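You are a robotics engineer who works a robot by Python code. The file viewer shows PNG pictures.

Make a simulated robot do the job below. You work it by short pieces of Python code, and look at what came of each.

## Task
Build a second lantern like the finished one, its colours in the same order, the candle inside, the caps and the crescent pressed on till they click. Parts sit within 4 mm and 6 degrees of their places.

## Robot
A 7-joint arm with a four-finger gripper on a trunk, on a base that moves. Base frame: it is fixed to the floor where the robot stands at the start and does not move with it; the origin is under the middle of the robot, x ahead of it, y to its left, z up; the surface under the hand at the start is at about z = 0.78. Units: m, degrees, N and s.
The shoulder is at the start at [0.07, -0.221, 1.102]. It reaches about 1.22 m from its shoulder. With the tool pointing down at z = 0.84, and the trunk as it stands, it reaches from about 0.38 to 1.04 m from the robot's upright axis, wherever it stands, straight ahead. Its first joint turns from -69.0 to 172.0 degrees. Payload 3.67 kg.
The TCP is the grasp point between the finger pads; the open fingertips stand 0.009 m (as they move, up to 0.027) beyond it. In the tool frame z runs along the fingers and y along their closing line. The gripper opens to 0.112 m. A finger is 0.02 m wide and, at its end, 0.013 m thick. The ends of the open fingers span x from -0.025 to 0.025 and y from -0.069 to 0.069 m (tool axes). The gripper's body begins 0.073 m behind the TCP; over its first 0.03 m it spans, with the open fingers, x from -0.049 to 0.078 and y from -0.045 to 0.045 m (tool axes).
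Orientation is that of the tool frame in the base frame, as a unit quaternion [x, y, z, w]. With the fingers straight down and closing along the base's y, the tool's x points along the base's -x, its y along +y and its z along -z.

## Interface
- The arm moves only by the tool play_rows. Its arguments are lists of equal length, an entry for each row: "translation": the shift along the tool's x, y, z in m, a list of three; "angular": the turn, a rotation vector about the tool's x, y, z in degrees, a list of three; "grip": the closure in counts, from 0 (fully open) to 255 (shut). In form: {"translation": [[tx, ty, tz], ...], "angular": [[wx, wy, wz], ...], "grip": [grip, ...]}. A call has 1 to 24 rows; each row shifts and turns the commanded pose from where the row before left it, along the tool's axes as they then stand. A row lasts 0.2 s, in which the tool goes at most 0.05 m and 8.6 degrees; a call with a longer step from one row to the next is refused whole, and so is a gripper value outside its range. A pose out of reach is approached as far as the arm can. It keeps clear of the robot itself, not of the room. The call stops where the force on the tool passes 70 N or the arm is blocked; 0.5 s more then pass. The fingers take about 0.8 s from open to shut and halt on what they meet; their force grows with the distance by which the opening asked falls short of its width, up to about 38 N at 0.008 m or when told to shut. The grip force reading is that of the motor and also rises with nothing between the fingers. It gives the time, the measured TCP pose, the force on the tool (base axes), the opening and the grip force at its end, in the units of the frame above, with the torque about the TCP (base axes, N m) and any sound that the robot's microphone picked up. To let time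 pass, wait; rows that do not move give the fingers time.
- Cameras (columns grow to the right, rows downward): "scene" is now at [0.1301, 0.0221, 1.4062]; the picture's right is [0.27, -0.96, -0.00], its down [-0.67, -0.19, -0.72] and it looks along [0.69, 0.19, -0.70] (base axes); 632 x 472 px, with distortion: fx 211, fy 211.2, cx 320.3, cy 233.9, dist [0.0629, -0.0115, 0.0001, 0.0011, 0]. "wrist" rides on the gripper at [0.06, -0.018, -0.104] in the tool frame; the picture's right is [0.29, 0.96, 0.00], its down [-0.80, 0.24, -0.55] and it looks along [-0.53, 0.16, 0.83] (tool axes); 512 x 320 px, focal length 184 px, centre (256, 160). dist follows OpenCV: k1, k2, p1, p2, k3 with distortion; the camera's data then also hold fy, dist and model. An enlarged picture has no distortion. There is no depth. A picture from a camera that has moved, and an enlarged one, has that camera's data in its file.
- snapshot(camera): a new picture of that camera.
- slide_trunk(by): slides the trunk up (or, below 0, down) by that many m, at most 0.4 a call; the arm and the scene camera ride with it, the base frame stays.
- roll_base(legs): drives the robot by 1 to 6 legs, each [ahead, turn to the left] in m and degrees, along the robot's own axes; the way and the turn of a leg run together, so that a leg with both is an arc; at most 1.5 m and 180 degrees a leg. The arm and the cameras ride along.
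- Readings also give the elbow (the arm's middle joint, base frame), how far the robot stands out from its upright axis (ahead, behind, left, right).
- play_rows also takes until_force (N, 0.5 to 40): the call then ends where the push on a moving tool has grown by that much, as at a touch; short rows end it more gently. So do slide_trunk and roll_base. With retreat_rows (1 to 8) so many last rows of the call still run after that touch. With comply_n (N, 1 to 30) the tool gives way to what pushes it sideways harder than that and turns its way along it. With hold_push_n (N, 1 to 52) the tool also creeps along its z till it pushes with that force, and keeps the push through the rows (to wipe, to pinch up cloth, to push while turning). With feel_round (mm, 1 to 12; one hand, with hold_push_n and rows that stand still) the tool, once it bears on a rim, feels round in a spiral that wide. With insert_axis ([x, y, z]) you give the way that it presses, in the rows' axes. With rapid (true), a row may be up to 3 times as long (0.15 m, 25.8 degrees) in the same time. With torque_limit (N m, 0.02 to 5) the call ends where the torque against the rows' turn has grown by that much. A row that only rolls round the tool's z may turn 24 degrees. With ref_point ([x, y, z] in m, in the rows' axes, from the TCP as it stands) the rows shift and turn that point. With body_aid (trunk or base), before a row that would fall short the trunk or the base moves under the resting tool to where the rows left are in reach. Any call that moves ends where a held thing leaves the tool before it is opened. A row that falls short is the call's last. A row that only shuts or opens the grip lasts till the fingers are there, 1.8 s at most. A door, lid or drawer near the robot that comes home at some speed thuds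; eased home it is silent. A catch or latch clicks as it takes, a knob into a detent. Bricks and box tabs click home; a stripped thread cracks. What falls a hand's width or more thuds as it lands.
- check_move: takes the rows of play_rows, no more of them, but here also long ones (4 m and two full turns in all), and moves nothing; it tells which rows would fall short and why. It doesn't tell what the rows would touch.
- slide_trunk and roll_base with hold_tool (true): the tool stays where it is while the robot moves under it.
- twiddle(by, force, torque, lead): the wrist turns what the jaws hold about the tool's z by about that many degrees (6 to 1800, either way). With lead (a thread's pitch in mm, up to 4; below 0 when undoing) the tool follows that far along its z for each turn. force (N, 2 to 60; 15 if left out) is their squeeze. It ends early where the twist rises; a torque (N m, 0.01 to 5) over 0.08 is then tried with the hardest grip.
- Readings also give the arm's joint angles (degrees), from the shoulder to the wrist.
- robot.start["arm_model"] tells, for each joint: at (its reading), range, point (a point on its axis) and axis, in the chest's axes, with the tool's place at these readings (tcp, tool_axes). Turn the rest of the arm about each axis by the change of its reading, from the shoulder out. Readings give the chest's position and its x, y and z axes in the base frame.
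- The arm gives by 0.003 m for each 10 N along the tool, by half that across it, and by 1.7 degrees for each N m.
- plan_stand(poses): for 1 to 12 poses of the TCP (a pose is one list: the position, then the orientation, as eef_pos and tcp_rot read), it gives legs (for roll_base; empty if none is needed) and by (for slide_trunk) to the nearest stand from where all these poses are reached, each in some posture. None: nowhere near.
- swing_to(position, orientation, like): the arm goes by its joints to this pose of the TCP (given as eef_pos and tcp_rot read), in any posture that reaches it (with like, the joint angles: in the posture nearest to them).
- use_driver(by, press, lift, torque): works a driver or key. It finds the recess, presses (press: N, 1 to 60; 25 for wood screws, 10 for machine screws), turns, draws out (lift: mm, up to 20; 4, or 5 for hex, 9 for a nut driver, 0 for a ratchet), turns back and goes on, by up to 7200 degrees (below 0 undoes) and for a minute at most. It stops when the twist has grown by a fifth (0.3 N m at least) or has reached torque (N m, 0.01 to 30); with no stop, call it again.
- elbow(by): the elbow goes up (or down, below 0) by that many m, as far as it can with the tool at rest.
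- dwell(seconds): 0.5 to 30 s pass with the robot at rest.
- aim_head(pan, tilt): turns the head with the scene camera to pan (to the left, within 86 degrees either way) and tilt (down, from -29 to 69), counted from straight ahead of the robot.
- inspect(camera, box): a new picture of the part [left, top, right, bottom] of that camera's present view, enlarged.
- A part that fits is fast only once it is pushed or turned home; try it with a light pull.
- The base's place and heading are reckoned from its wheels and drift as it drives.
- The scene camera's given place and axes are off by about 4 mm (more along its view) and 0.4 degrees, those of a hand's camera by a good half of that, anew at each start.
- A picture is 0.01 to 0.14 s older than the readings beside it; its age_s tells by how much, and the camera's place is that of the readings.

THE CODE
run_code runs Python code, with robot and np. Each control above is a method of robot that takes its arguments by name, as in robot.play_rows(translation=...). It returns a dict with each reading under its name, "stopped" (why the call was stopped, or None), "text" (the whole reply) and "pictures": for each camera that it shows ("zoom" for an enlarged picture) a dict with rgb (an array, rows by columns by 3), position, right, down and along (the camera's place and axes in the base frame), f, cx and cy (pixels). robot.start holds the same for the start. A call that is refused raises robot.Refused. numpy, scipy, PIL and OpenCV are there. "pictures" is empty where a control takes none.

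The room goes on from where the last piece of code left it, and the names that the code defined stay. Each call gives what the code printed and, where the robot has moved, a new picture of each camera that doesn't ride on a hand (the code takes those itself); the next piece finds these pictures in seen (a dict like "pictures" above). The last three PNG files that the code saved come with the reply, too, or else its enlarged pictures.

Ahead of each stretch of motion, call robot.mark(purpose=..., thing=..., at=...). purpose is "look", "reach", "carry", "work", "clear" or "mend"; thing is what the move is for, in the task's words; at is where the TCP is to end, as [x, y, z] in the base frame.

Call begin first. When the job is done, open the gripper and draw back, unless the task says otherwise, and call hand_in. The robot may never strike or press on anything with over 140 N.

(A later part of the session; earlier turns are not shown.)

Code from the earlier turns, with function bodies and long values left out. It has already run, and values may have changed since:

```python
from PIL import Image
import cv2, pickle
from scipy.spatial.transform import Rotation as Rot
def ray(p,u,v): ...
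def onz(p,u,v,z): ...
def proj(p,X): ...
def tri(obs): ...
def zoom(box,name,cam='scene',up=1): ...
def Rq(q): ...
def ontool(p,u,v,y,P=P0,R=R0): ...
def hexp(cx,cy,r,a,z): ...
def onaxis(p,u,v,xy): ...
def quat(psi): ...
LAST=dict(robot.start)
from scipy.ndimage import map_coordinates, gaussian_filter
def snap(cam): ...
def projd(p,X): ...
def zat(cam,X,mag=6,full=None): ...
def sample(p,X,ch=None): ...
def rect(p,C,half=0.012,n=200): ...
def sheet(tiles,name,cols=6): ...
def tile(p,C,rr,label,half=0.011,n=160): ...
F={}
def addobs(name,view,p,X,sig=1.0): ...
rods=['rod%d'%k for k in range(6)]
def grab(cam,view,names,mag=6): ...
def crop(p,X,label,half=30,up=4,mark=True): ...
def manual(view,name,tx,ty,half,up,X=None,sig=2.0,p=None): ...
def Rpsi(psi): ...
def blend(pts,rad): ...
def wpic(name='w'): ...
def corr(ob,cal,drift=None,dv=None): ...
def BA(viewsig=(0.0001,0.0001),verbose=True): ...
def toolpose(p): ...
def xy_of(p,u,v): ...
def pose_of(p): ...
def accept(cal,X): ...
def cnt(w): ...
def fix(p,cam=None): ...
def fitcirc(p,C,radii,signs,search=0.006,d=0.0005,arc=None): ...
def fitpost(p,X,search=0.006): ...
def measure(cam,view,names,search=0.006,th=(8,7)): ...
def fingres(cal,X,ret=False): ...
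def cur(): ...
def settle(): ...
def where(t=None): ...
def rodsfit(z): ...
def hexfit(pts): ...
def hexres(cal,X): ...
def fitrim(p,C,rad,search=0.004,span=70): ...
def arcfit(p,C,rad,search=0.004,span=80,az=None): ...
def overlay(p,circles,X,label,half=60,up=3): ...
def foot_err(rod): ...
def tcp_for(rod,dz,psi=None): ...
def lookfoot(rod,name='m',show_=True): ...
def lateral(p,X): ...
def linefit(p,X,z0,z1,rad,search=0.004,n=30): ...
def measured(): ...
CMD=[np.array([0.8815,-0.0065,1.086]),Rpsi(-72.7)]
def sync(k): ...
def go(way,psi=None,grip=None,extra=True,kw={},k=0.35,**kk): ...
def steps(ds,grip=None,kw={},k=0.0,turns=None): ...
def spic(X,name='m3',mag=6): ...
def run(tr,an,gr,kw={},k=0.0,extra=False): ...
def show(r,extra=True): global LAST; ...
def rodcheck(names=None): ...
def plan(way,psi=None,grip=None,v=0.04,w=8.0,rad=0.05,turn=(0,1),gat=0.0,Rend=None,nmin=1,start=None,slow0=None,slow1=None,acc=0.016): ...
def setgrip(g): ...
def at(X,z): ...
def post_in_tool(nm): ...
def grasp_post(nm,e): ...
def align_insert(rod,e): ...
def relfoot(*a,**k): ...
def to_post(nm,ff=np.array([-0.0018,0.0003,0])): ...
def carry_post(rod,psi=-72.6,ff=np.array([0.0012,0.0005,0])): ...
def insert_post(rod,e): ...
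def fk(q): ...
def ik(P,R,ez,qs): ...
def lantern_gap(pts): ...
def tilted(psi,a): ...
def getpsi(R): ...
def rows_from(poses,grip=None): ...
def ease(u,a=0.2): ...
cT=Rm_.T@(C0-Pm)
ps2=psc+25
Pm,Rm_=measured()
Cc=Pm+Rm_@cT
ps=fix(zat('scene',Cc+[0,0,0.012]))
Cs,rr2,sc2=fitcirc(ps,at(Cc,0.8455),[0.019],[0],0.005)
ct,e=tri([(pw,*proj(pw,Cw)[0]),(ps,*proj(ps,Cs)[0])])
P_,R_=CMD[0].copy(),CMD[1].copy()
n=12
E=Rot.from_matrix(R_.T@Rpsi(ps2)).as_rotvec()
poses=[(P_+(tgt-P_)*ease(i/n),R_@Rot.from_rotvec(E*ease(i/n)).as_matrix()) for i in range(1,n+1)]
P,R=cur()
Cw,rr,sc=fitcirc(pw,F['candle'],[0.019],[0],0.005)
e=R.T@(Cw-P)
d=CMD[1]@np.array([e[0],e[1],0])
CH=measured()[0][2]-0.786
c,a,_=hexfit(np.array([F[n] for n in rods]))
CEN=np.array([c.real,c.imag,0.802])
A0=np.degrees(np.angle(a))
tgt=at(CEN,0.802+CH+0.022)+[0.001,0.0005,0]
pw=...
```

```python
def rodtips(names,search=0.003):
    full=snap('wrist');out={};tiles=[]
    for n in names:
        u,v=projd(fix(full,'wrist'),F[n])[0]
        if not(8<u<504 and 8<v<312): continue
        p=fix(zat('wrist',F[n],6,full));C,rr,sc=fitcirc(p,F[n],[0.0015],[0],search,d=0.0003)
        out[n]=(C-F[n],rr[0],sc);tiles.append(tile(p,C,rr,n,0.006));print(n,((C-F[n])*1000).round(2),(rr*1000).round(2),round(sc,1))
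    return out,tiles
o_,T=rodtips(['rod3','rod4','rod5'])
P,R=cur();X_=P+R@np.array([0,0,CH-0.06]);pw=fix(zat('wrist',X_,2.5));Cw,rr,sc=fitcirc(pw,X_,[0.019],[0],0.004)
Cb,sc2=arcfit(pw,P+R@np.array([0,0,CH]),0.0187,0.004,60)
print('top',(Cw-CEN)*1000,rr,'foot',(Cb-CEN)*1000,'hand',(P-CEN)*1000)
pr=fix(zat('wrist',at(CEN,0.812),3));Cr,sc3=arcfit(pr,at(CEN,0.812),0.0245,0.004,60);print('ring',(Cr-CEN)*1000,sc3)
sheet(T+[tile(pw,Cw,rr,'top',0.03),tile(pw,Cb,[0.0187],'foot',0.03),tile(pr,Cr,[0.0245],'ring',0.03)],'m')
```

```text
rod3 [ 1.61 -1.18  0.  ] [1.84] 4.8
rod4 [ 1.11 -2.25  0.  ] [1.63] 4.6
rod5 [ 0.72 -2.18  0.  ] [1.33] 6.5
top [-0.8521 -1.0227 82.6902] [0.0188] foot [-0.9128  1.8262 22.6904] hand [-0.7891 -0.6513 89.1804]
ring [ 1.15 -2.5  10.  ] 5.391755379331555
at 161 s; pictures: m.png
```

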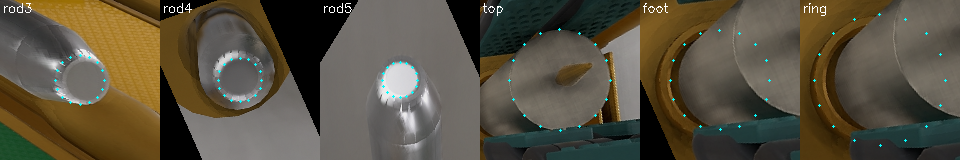

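```python
rodcheck()
ps=fix(zat('scene',at(CEN,0.83)))
fz=0.802+0.0235
sheet([overlay(ps,[(at(CEN,fz),0.019,(0,255,255)),(at(CEN,fz+0.02),0.019,(0,255,255)),(at(CEN,0.812),0.0245,(255,0,0))],at(CEN,0.825),'s',55,8),],'m')
print(LAST['eef_pos'],CMD[0])
```

```text
rods sideways mm: rod0 1.15(q1) rod1 0.05(q36) rod2 -0.15(q98) rod3 -0.15(q99) rod4 0.90(q24) rod5 0.05(q23)
[0.9482, 0.0016, 0.8921] [0.9488 0.0012 0.8909]
at 161 s; pictures: m.png
```

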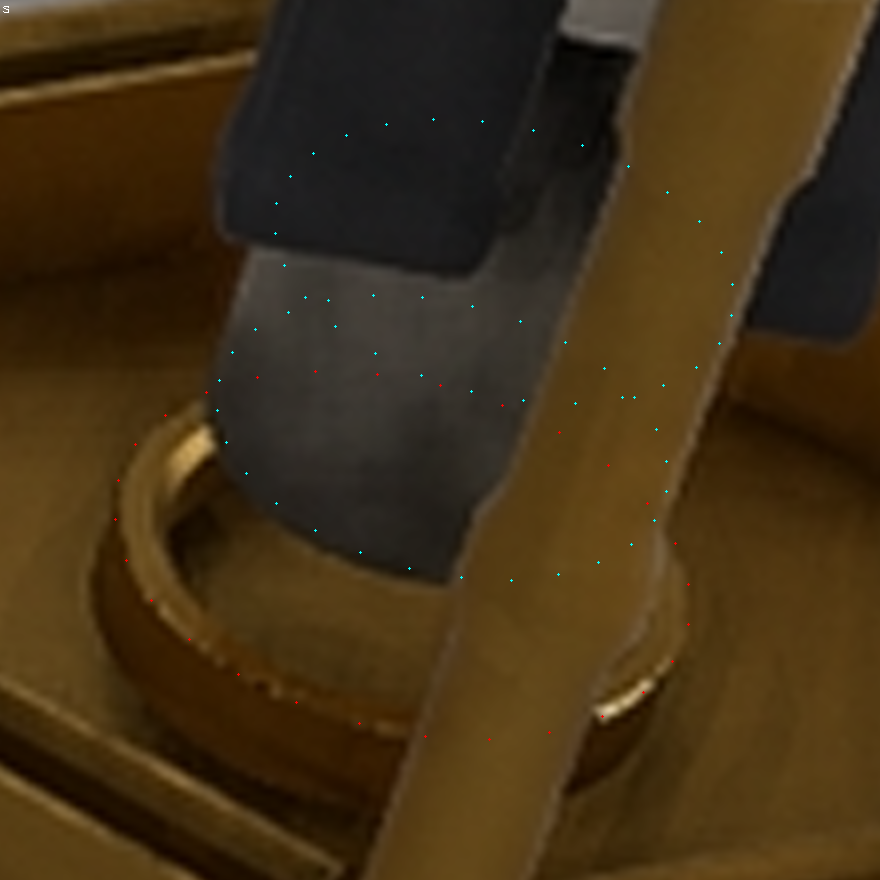

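```python
r=steps([[0.0017,-0.0009,-0.003]]+[[0,0,-0.003]]*2+[[0,0,-0.002]]*5+[[0,0,-0.0013]]*6,kw=dict(until_force=4))
print('candle foot z',measured()[0][2]-CH)
spic(at(CEN,0.85),'m3');wpic();
```

```text
rows 14 t 164.1 pos [0.9505, -0.0016, 0.8689] F [1.2, -0.9, 1.6] T [-0.01, 0.03, 0.01] w 0.0367 gf 30.7 stop stopped in row 14: the force on the tool changed by as much as was asked; t
   meas-cmd mm [-0.4 -1.2  0. ] deg [ 0.07 -0.07  0.2 ]
candle foot z 0.8019275275727855
at 164 s; pictures: scene, m3.png, w.png
```

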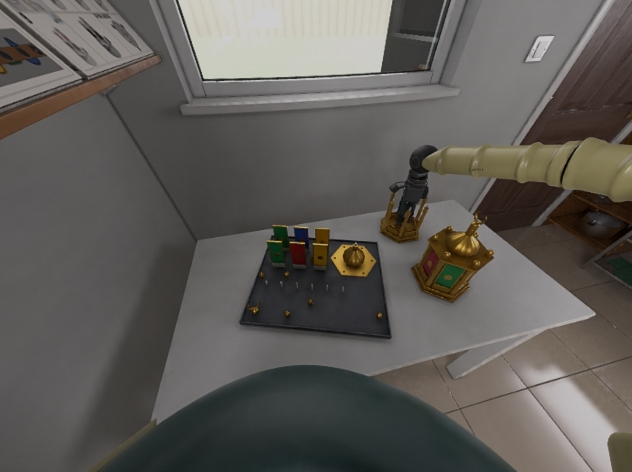

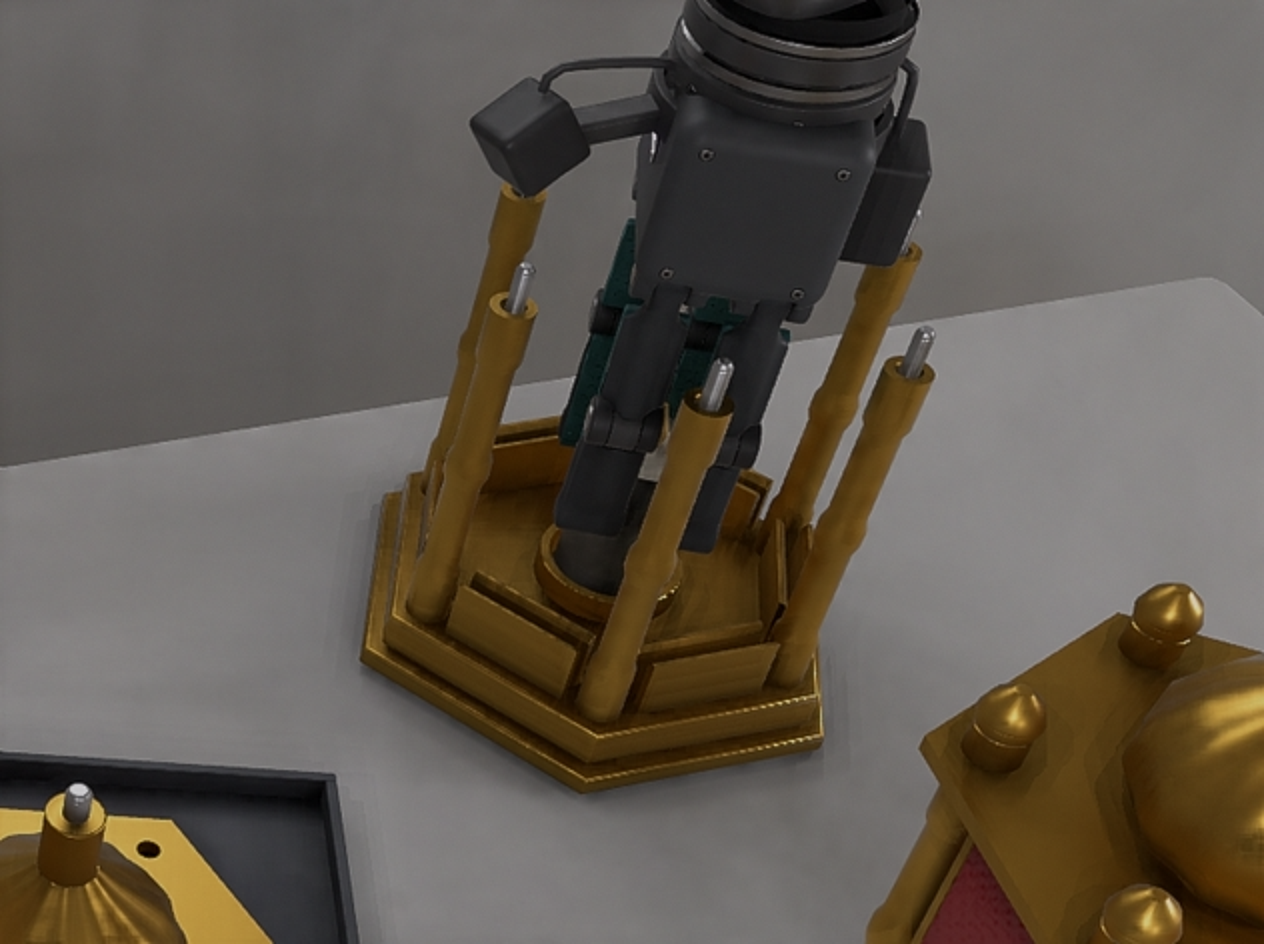

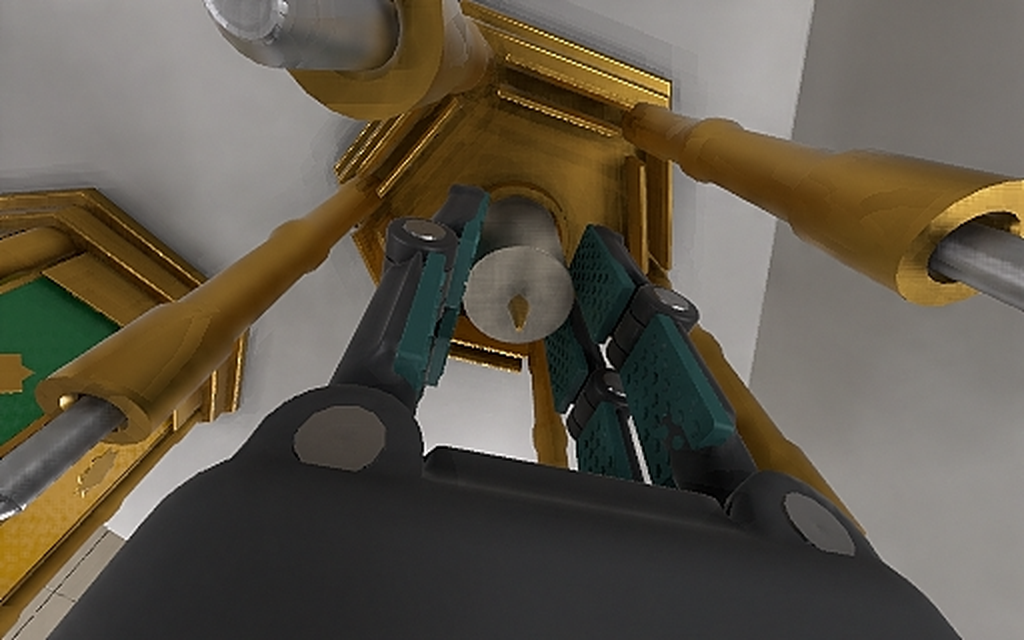

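```python
PAN={'gF':(0.5716,0.3725),'rF':(0.5955,0.302),'yF':(0.6185,0.230),'gB':(0.6435,0.396),'bB':(0.665,0.325),'yB':(0.689,0.253)}
def rectrot(p,C,az,hl,hw,res=0.0001):
    u=np.array([np.cos(np.radians(az)),np.sin(np.radians(az)),0]);n=np.array([-u[1],u[0],0])
    a=np.arange(-hl,hl,res)+res/2;b=np.arange(-hw,hw,res)+res/2
    return sample(p,C+a[None,:,None]*u-b[:,None,None]*n),a,-b,u,n
ZP=0.9145;tiles=[]
for k,xy in PAN.items():
    C=np.array([*xy,ZP]);p=fix(zat('scene',C));im,a,b,u,n=rectrot(p,C,-72.2,0.033,0.010)
    g=im[...,1]+im[...,0];m=(g>0.62*np.percentile(g,97))&(im[...,0]-im[...,2]>45)
    m=cv2.morphologyEx(m.astype(np.uint8),cv2.MORPH_CLOSE,np.ones((5,15)));m=cv2.morphologyEx(m,cv2.MORPH_OPEN,np.ones((15,15)))
    cs=max(cv2.findContours(m,cv2.RETR_EXTERNAL,cv2.CHAIN_APPROX_NONE)[0],key=cv2.contourArea);(cx,cy),(w_,h_),an=cv2.minAreaRect(cs)
    if w_<h_: w_,h_,an=h_,w_,an-90
    Cn=C+np.interp(cx,np.arange(len(a)),a)*u+np.interp(cy,np.arange(len(b)),b)*n;print(k,Cn,round(w_/10,1),round(h_/10,1),round(-72.2-an,1));F['pan'+k]=Cn
    t=np.ascontiguousarray(im.astype(np.uint8));cv2.drawContours(t,[cs],0,(0,255,255),1);tiles.append(t)
sheet(tiles,'m',2)
pp=spic([0.63,0.31,0.86],'m2')
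pl=zat('scene',[0.73,-0.19,0.87],6);Image.fromarray(pl['rgb']).resize((1264,944),Image.BICUBIC).save('m3.png')
```

```text
gF [0.5719 0.3694 0.9145] 49.5 5.0 -72.4
rF [0.5949 0.2981 0.9145] 49.3 4.8 -72.2
yF [0.618  0.2271 0.9145] 49.3 4.8 -72.2
gB [0.6428 0.3923 0.9145] 49.3 5.2 -71.9
bB [0.666  0.3212 0.9145] 49.5 5.0 -72.2
yB [0.689  0.2502 0.9145] 49.7 5.0 -72.0
at 164 s; pictures: m.png, m2.png, m3.png
```

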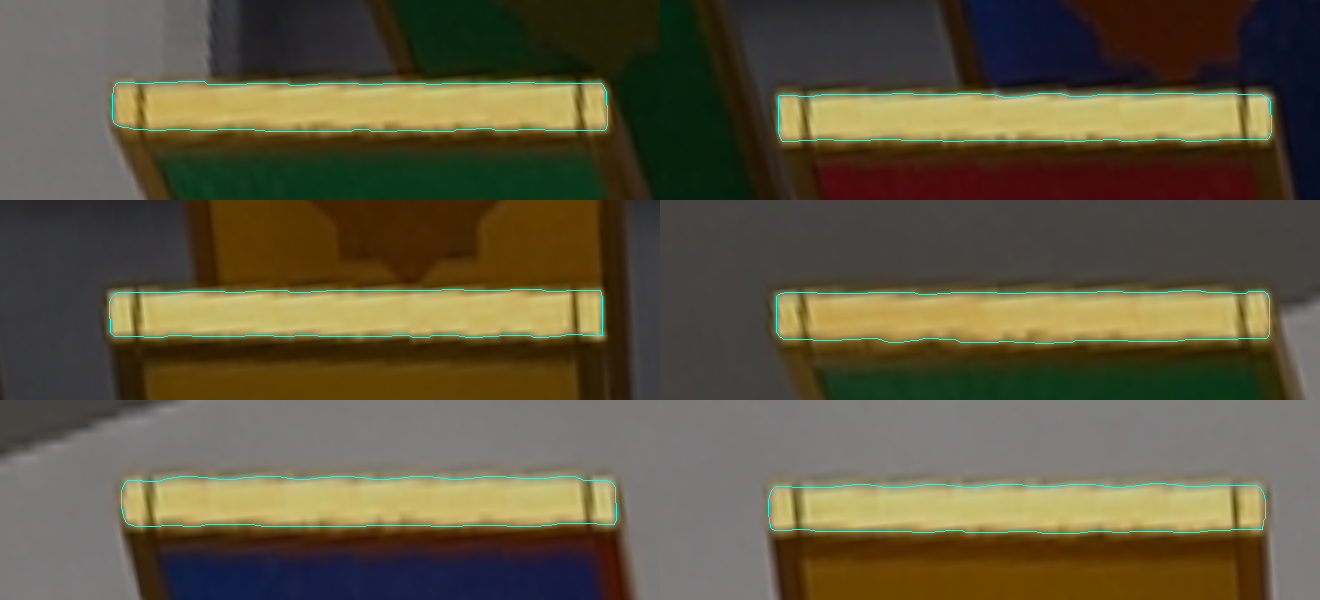

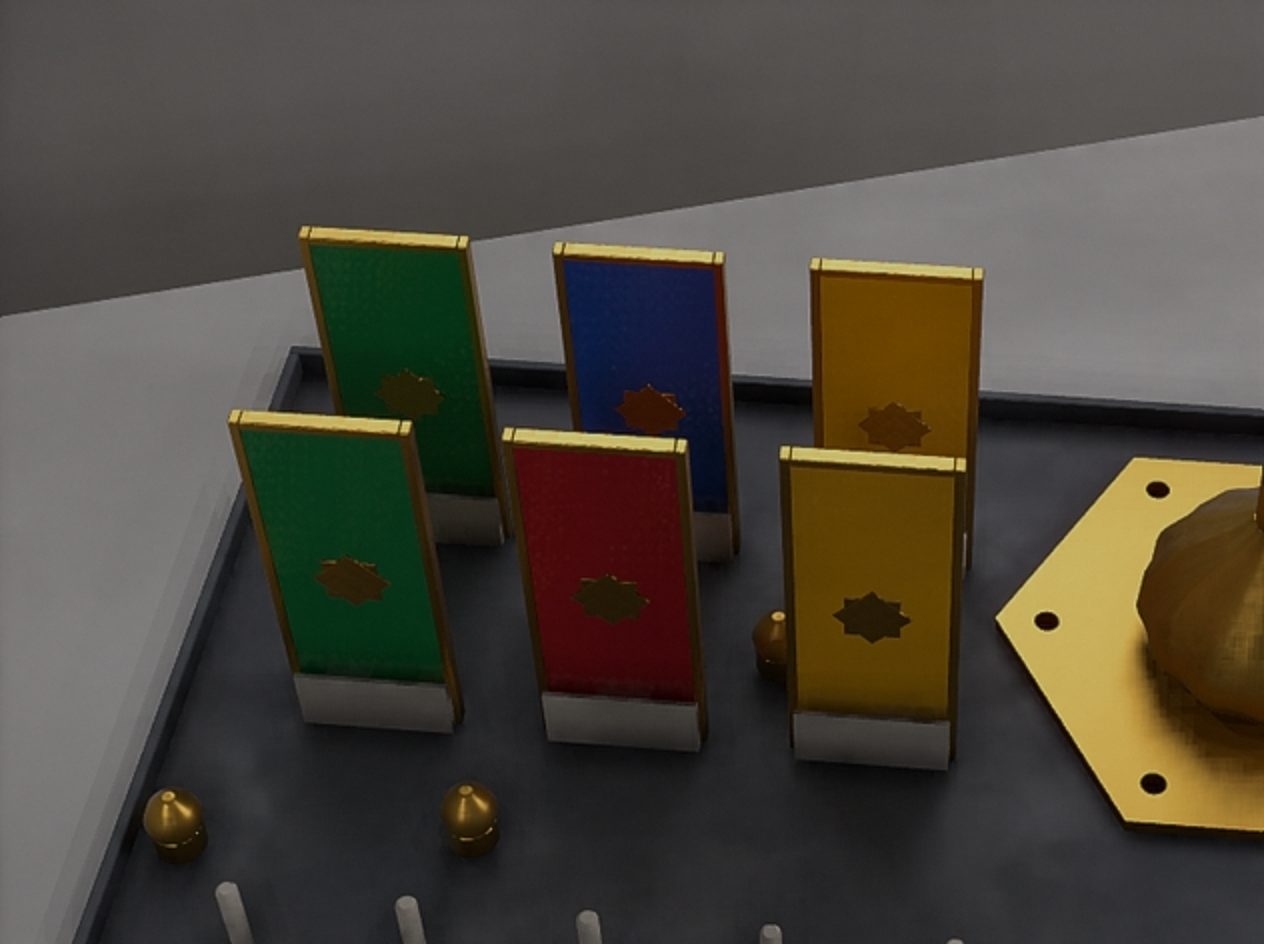

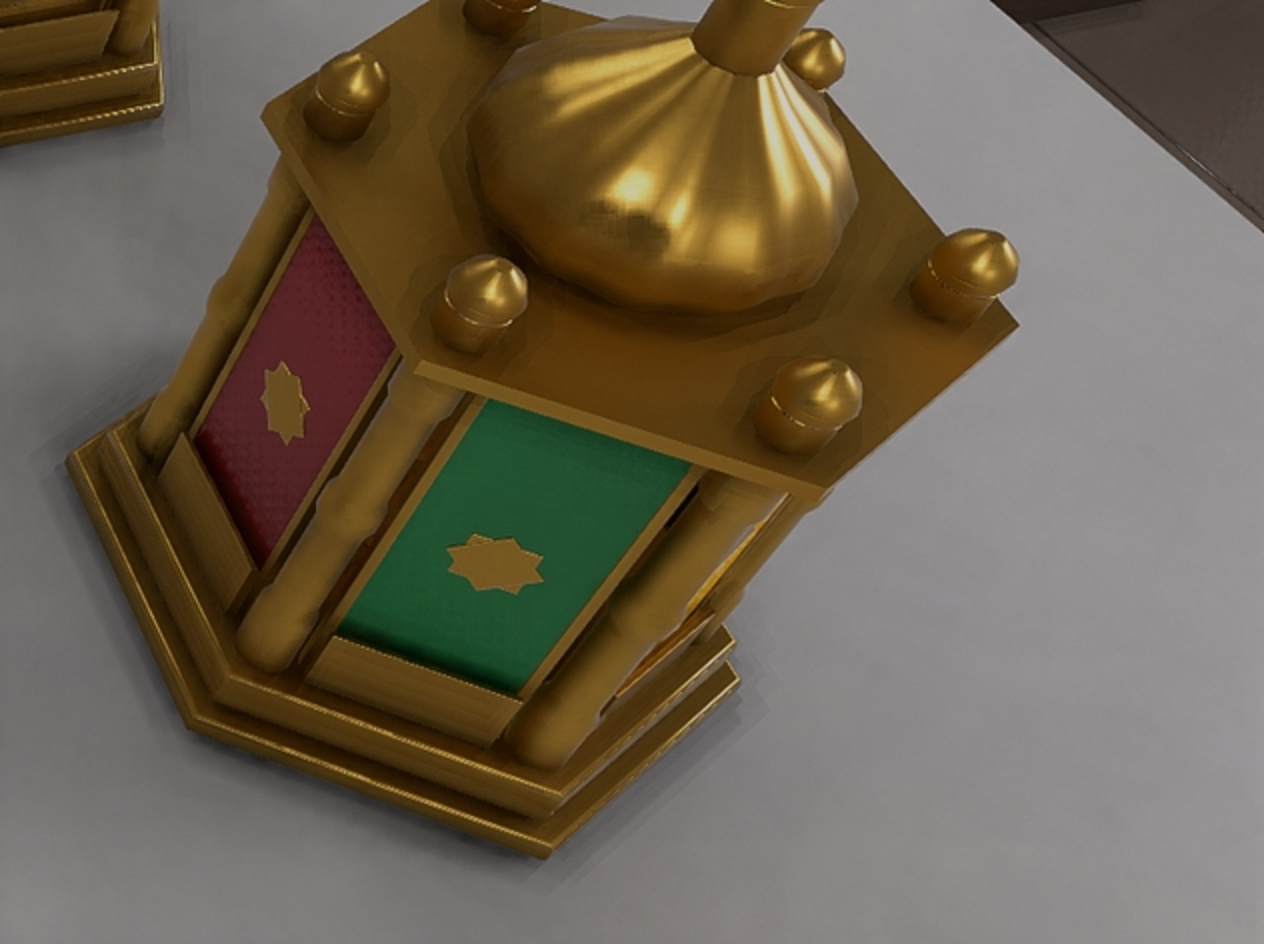

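```python
PSP=-72.2;ZG=ZP-0.008+0.0243
def panel_in_tool(k):
    P,R=cur();C=F['pan'+k];p=fix(zat('wrist',C,2.2));im,a,b,u,n=rectrot(p,C,PSP,0.033,0.010)
    t=np.ascontiguousarray(im.astype(np.uint8))
    # rectangle fit by its edges
    g=gaussian_filter(im,(1.5,1.5,0));gy=np.linalg.norm(np.gradient(g,axis=0),axis=-1);gx=np.linalg.norm(np.gradient(g,axis=1),axis=-1)
    py=np.sqrt(gy[:,130:530]).mean(1);sy=py[:-49]*py[49:];j=45+sy[45:106].argmax();yc=j+24.5
    px=np.sqrt(gx[j+8:j+42]).mean(0);sx=px[:-490]*px[490:];i=50+sx[50:121].argmax();xc=i+245
    cv2.rectangle(t,(int(i),int(j)),(int(i+490),int(j+49)),(0,255,255),1)
    Cn=C+np.interp(xc,np.arange(len(a)),a)*u+np.interp(yc,np.arange(len(b)),b)*n;e=R.T@(Cn-P);print('panel top in tool mm',e*1000,'psi',round(getpsi(R),2));return e,t
def to_panel(k,zup=1.02,slow=0.03,ff=np.array([-0.0015,0.0003,0]),gat=0.25):
    tgt=at(F['pan'+k],ZG)+ff;robot.mark(purpose='reach',thing='panel',at=tgt.tolist())
    r=go([at(CMD[0],zup),at(tgt,zup),tgt],PSP,cnt(0.030),v=0.045,rad=0.04,slow0=(slow,0.016),slow1=(0.028,0.010),turn=(0.22,0.8),gat=gat)
    settle();e,t=panel_in_tool(k);sheet([t],'m');return e
robot.mark(purpose='clear',thing='candle',at=at(CEN,1.0).tolist())
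setgrip(cnt(0.051));CMD[0][:2]=CEN[:2]
e=to_panel('yB',1.03,0.06,gat=0.35);wpic();spic(at(F['panyB'],0.9),'m3');
```

```text
rows 1 t 164.7 pos [0.9514, 0.0016, 0.8686] F [0.7, 0.1, 0.1] T [-0.03, 0.0, -0.01] w 0.051 gf 0.1 stop None
   ** mean force [0.29, -0.26, 0.34]
   meas-cmd mm [0.2 0.8 0.1] deg [ 0.  -0.   0.2]
rows 20 t 169.1 pos [0.6896, 0.2491, 0.9296] F [0.3, -0.3, 0.0] T [-0.02, 0.0, -0.02] w 0.0293 gf 0.1 stop None
   q [116.3, 10.4, 65.4, 101.3, 113.5, 67.8, -19.3] elbow [0.6441, -0.1989, 1.3182]
   meas-cmd mm [ 2.2 -1.8 -1.7] deg [-0.1   0.11  0.08]
panel top in tool mm [ 1.0111  1.3412 14.2073] psi -72.07
at 169 s; pictures: scene, m.png, w.png, m3.png
```

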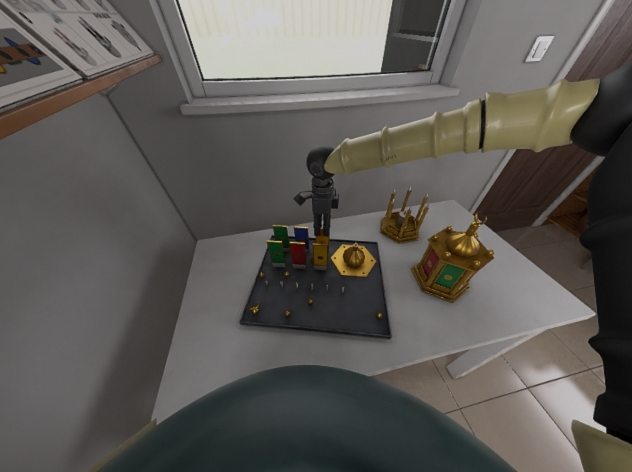

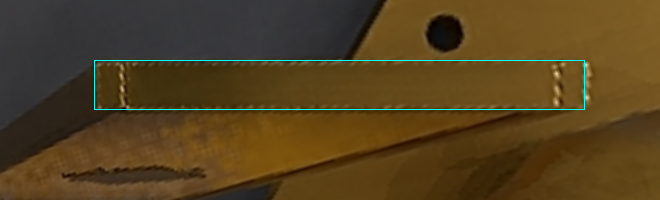

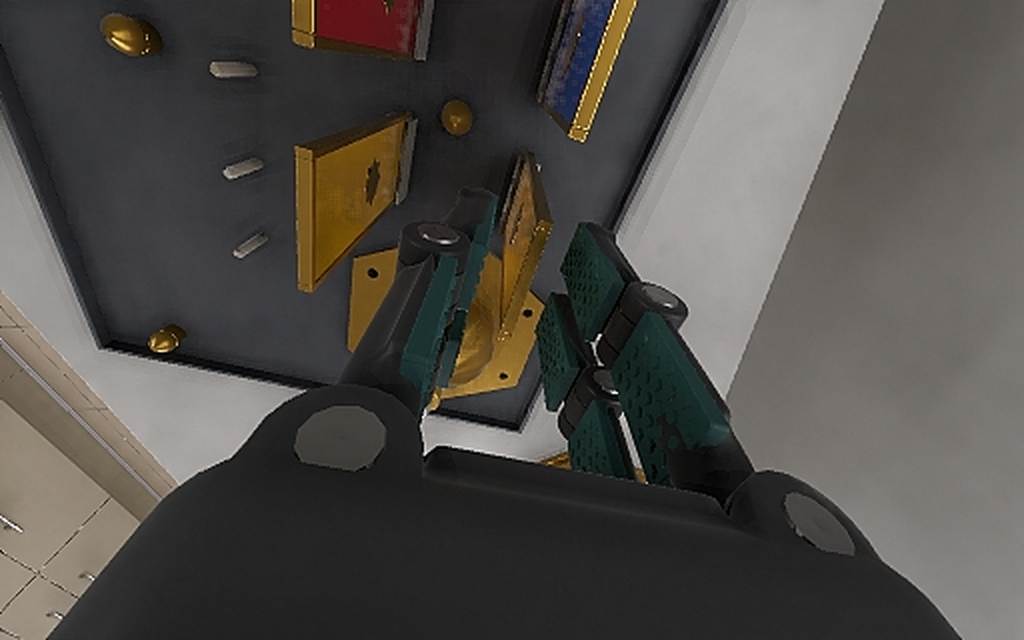

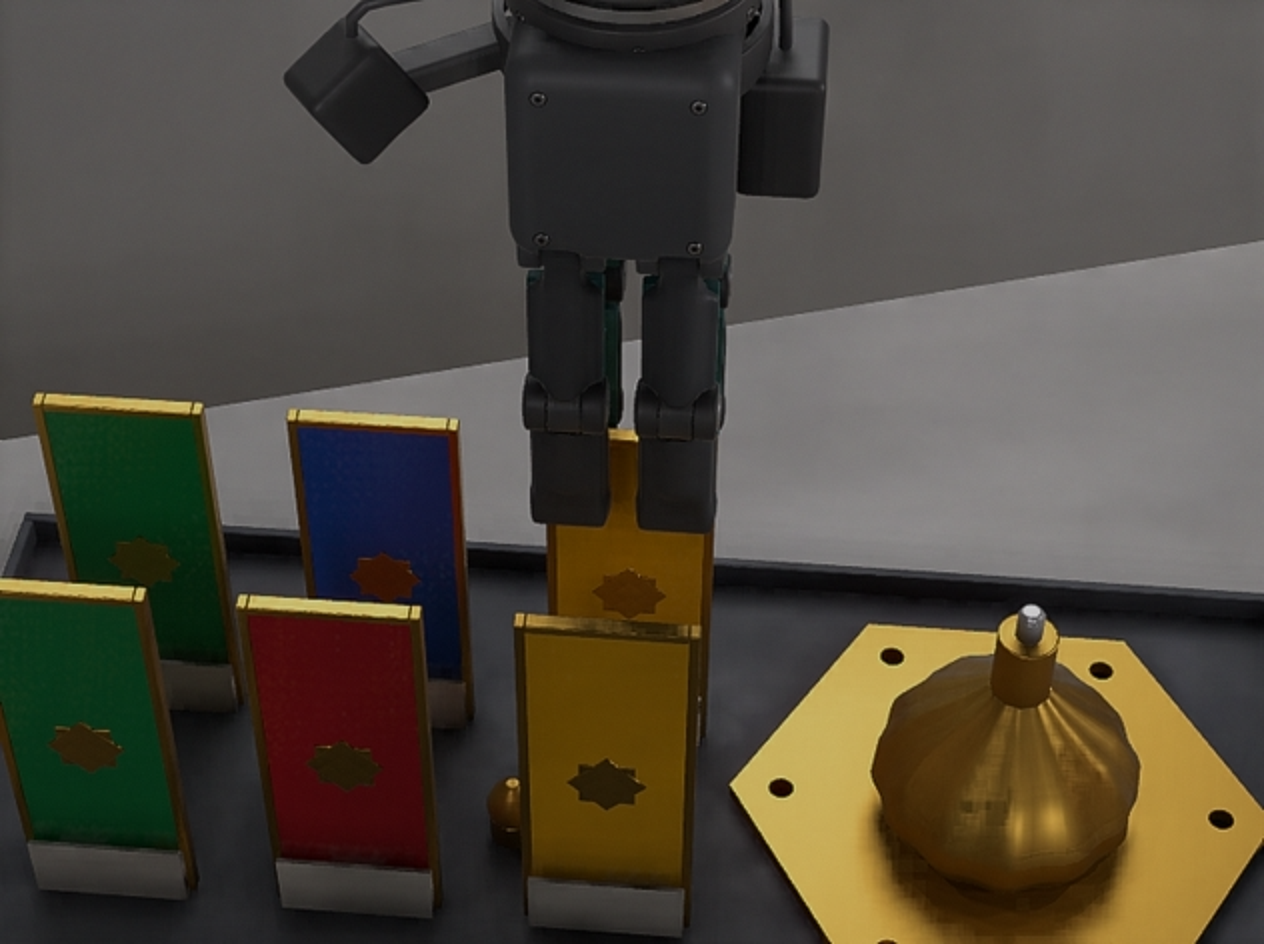

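```python
PT_=dict(x=0.0,top=0.0158);PH=0.129
def grasp_panel(k,e):
    dz=0.0158-e[2];dz=dz if abs(dz)>0.0012 else 0
    d=CMD[1]@np.array([e[0],e[1],-dz])
    if np.linalg.norm(d)>0.0007: steps([d,[0,0,0]],grip=[cnt(0.020),255])
    else: setgrip(255)
    CMD[0][:2]=F['pan'+k][:2];PT_['top']=e[2]+dz
def slot(n):
    u=np.array([np.cos(np.radians(n)),np.sin(np.radians(n)),0]);return at(CEN,0)+u*0.0679*np.cos(np.pi/6),u
def carry_panel(n,psi,ff=np.array([0.0012,0.0008,0])):
    S_,u=slot(n);zt=0.947+0.004+PH+PT_['top'];tgt=at(S_,zt)+ff
    robot.mark(purpose='carry',thing='panel',at=at(S_,0.802+PH+PT_['top']).tolist())
    r=go([at(CMD[0],1.135),at(tgt,1.135),at(tgt,zt-0.012)],psi,v=0.045,rad=[0.06,0.03],slow0=(0.03,0.016),slow1=(0.03,0.010),turn=(0.27,0.88))
    settle()
def drawbox(t,p,X0,half,up,pts,col):
    u0,v0=proj(p,X0)[0];uv=[(int(round((u-u0+half)*up-0.5)),int(round((v-v0+half)*up-0.5))) for u,v in proj(p,np.array(pts))]
    for a,b in zip(uv[:-1],uv[1:]):
        for f in np.linspace(0,1,8): cv2.circle(t,(int(a[0]+(b[0]-a[0])*f),int(a[1]+(b[1]-a[1])*f)),1,col,-1)
def rodtips(names,search=0.0035):
    full=snap('wrist');out={};tiles=[]
    for n in names:
        u,v=projd(fix(full,'wrist'),F[n])[0]
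        if not(8<u<504 and 8<v<312): continue
        p=fix(zat('wrist',F[n],6,full));C,rr,sc=fitcirc(p,F[n],[0.0018],[-1],search,d=0.0004)
        out[n]=(C-F[n],rr[0],sc);tiles.append(tile(p,C,rr,n,0.006));print(n,((C-F[n])*1000).round(2),(rr*1000).round(2),round(sc,1))
    return out,tiles
def look_panel(n):
    P,R=cur();S_,u=slot(n);zb=PT_['top']+PH
    o_,T=rodtips(rods);sheet(T,'m1')
    B_=P+R@np.array([0,0,zb]);print('panel foot - slot by pose',((B_-at(S_,0.932))*1000).round(1),'psi err',round((getpsi(R)-n+90+90)%180-90,2))
    tl=[]
    for cam,hf,up in(('wrist',120,2.5),('scene',75,4)):
        X0=B_+(R@np.array([0.015,0,0]) if cam=='wrist' else 0);p=fix(zat(cam,X0,4.5 if cam=='wrist' else 6));up=int(up) if cam=='scene' else 2;hf=150 if cam=='wrist' else hf
        t=crop(p,X0,cam,hf,up,False)
        c=lambda x,y,z:P+R@np.array([x,y,z])
        drawbox(t,p,X0,hf,up,[c(0.0247,-0.0025,zb-0.03),c(0.0247,-0.0025,zb),c(0.0247,0.0025,zb),c(0.0247,0.0025,zb-0.03)],(0,255,255))
        drawbox(t,p,X0,hf,up,[c(0.0247,-0.0025,zb),c(-0.0247,-0.0025,zb),c(-0.0247,-0.0025,zb-0.03)],(0,255,255))
        for nm in rods:
            drawbox(t,p,X0,hf,up,[F[nm]+0.0018*np.array([np.cos(a),np.sin(a),0]) for a in np.linspace(0,2*np.pi,4)][:0]+[F[nm],F[nm]],(255,0,0))
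        tl.append(t)
    sheet(tl,'m2');return o_,B_-at(S_,0.932)
grasp_panel('yB',np.array([0.0009,0.0012,0.0142]))
carry_panel(A0-30,A0-120);o_,eb=look_panel(A0-30);wpic();
```

```text
rows 2 t 169.7 pos [0.691, 0.251, 0.9314] F [0.3, 0.5, 0.1] T [0.02, 0.02, -0.02] w 0.0055 gf 36.5 stop None
   meas-cmd mm [ 0.9 -0.5 -0.8] deg [0.04 0.05 0.11]
rows 20 t 174.2 pos [1.0036, -0.0206, 1.0847] F [-0.1, 0.9, -1.0] T [0.02, 0.02, 0.03] w 0.0055 gf 35.8 stop None
   q [118.6, 24.0, 60.3, 66.7, 120.3, 85.7, -23.9] elbow [0.6277, -0.3209, 1.3214]
   meas-cmd mm [-0.5  0.7  0.8] deg [ 0.   -0.19  0.05]
rod0 [ 0.64 -1.04  0.  ] [1.98] 7.6
rod1 [-2.42 -0.23  0.  ] [1.75] 1.7
rod2 [3.27 4.66 0.  ] [1.59] 2.8
rod3 [0.   2.47 0.  ] [0.45] 4.1
rod4 [1.35 1.02 0.  ] [1.1] 3.8
rod5 [ 2.18 -3.19  0.  ] [1.78] 3.4
panel foot - slot by pose [0.9 1.5 7.7] psi err 0.08
at 174 s; pictures: scene, m1.png, m2.png, w.png
```

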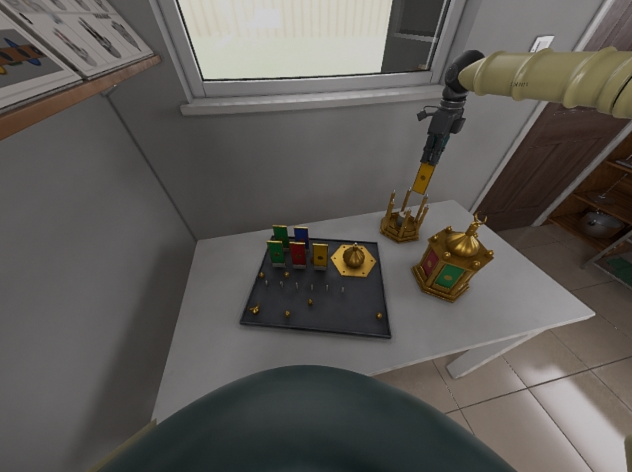

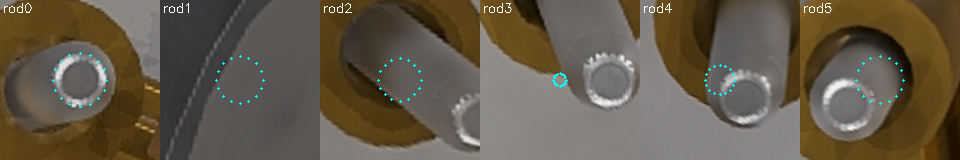

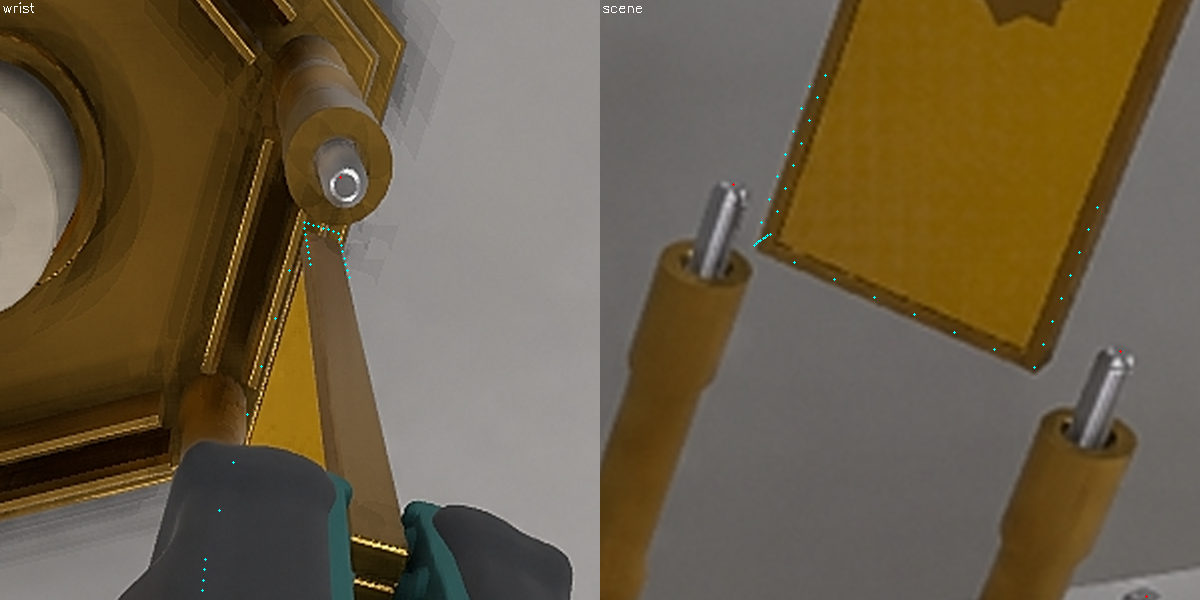

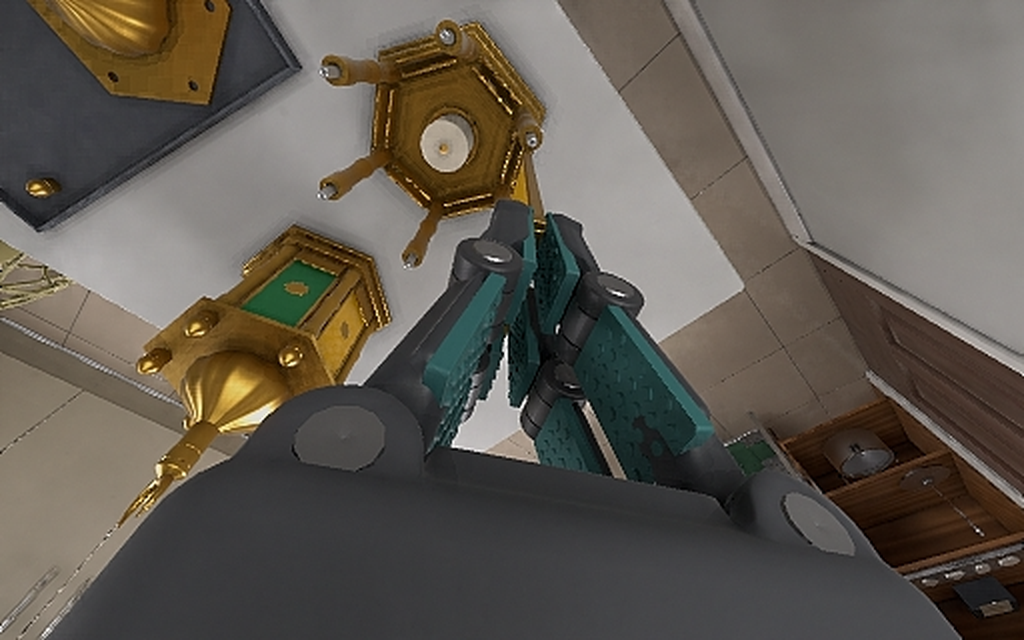

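```python
def rodoffset(names=None,search=0.004):
    full=snap('wrist');res=0.0001;hf=0.008;n=int(2*hf/res);maps={};ims={}
    yy,xx=(np.mgrid[-32:33,-32:33]*res);r_=np.hypot(xx,yy)
    K=np.exp(-((r_-0.0017)/0.0003)**2);K/=K.sum();K2=np.exp(-((r_-0.0027)/0.0003)**2);K=K-K2/K2.sum()
    for nm in names or rods:
        u,v=projd(fix(full,'wrist'),F[nm])[0]
        if not(10<u<502 and 8<v<312): continue
        p=fix(zat('wrist',F[nm],6,full));im=rect(p,F[nm],hf,n);ims[nm]=im
        k=int((hf-search)/res);maps[nm]=cv2.filter2D(im[...,2].astype(np.float32),-1,K.astype(np.float32))[k:n-k,k:n-k]
    g=(np.arange(n)+0.5)*res-hf;g=g[k:n-k];out={};tiles=[]
    for nm,m in maps.items():
        i,j=np.unravel_index(m.argmax(),m.shape);t=np.ascontiguousarray(ims[nm].astype(np.uint8));ok=m.max()>22
        cv2.circle(t,(int(j+k),int(i+k)),17,(0,255,255) if ok else(255,0,0),1);cv2.putText(t,nm,(2,12),0,0.42,(255,255,255),1);tiles.append(t)
        if ok: out[nm]=np.array([-g[i],-g[j],0])
    print('rod tips mm',{k_:(v[:2]*1000).round(1).tolist() for k_,v in out.items()});sheet(tiles,'m1')
    return out
def panel_err(n):
    P,R=cur();S_,u=slot(n);zb=PT_['top']+PH;B_=P+R@np.array([PT_['x'],0,zb]);t=np.array([-u[1],u[0],0])
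    o=rodoffset();V=np.array(list(o.values()));med=np.median(V,0)
    w=np.array([(np.linalg.norm(v-med)<0.0012)/(0.03+np.linalg.norm((F[k]-B_)[:2]))**2 for k,v in o.items()]);off=w@V/w.sum()
    e1=(B_-S_-off)*[1,1,0]
    p=fix(zat('scene',B_));nrm=lateral(p,B_);hw=0.0247*abs(t@nrm)+0.0025*abs(u@nrm)
    s,nrm,q,_=linefit(p,B_,B_[2]+0.008,B_[2]+0.035,hw,0.004);l2=(B_+s*nrm-S_)@nrm+0.0001
    A=np.array([t[:2]/0.0008,u[:2]/0.0004,nrm[:2]/0.0003]);b=np.array([e1@t/0.0008,e1@u/0.0004,l2/0.0003])
    e=np.r_[np.linalg.lstsq(A,b,rcond=None)[0],0]
    print('wrist',(e1*1000).round(2),'its lateral %.2f'%(e1@nrm*1000),'scene lateral %.2f (q %.0f)'%(l2*1000,q),'-> along %.2f normal %.2f'%(e@t*1000,e@u*1000),'psi err',round((getpsi(R)-n+180)%180-90,2),'foot z',B_[2].round(4))
    return e
e=panel_err(A0-30)
```

```text
rod tips mm {'rod0': [0.6, -1.2], 'rod2': [0.3, -1.6], 'rod3': [0.0, -1.3], 'rod4': [0.1, -1.1], 'rod5': [0.1, -0.6]}
wrist [0.43 2.62 0.  ] its lateral 2.64 scene lateral 1.10 (q 80) -> along 1.20 normal -0.52 psi err 0.08 foot z 0.9397
at 174 s; pictures: m1.png
```

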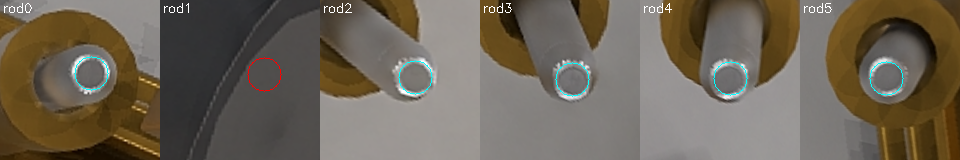

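```python
def insert_panel(n,e,zend=None,uf=5):
    zb=PT_['top']+PH;z=measured()[0][2];zfull=0.802+zb
    ds=[[-e[0],-e[1],-0.0015],[0,0,-0.0025],[0,0,-0.004]]
    if zend is None:
        rest=z-zfull-0.008-0.025;ds+=[[0,0,-rest/11]]*11+[[0,0,-0.004]]*5+[[0,0,-0.0016]]*5
    else:
        rest=z-zend-0.008-0.014;ds+=[[0,0,-rest/11]]*11+[[0,0,-0.004]]*3+[[0,0,-0.002]]
    r=steps(ds,kw=dict(until_force=uf));zf=measured()[0][2]-zb;print('panel foot z',round(zf,4),'elbow',r['elbow']);return zf
zf=insert_panel(A0-30,e)
spic(at(CEN,0.87),'m3');wpic();
```

```text
rows 24 t 181.8 pos [1.0039, -0.0216, 0.9472] F [0.3, 0.6, 2.1] T [0.0, 0.03, -0.05] w 0.0055 gf 36.7 stop stopped in row 24: the force on the tool changed by as much as was asked; t
   meas-cmd mm [-0.1  1.3  0. ] deg [ 0.08 -0.15  0.  ]
panel foot z 0.8017 elbow [0.6508, -0.3321, 1.2649]
at 182 s; pictures: scene, m3.png, w.png
```

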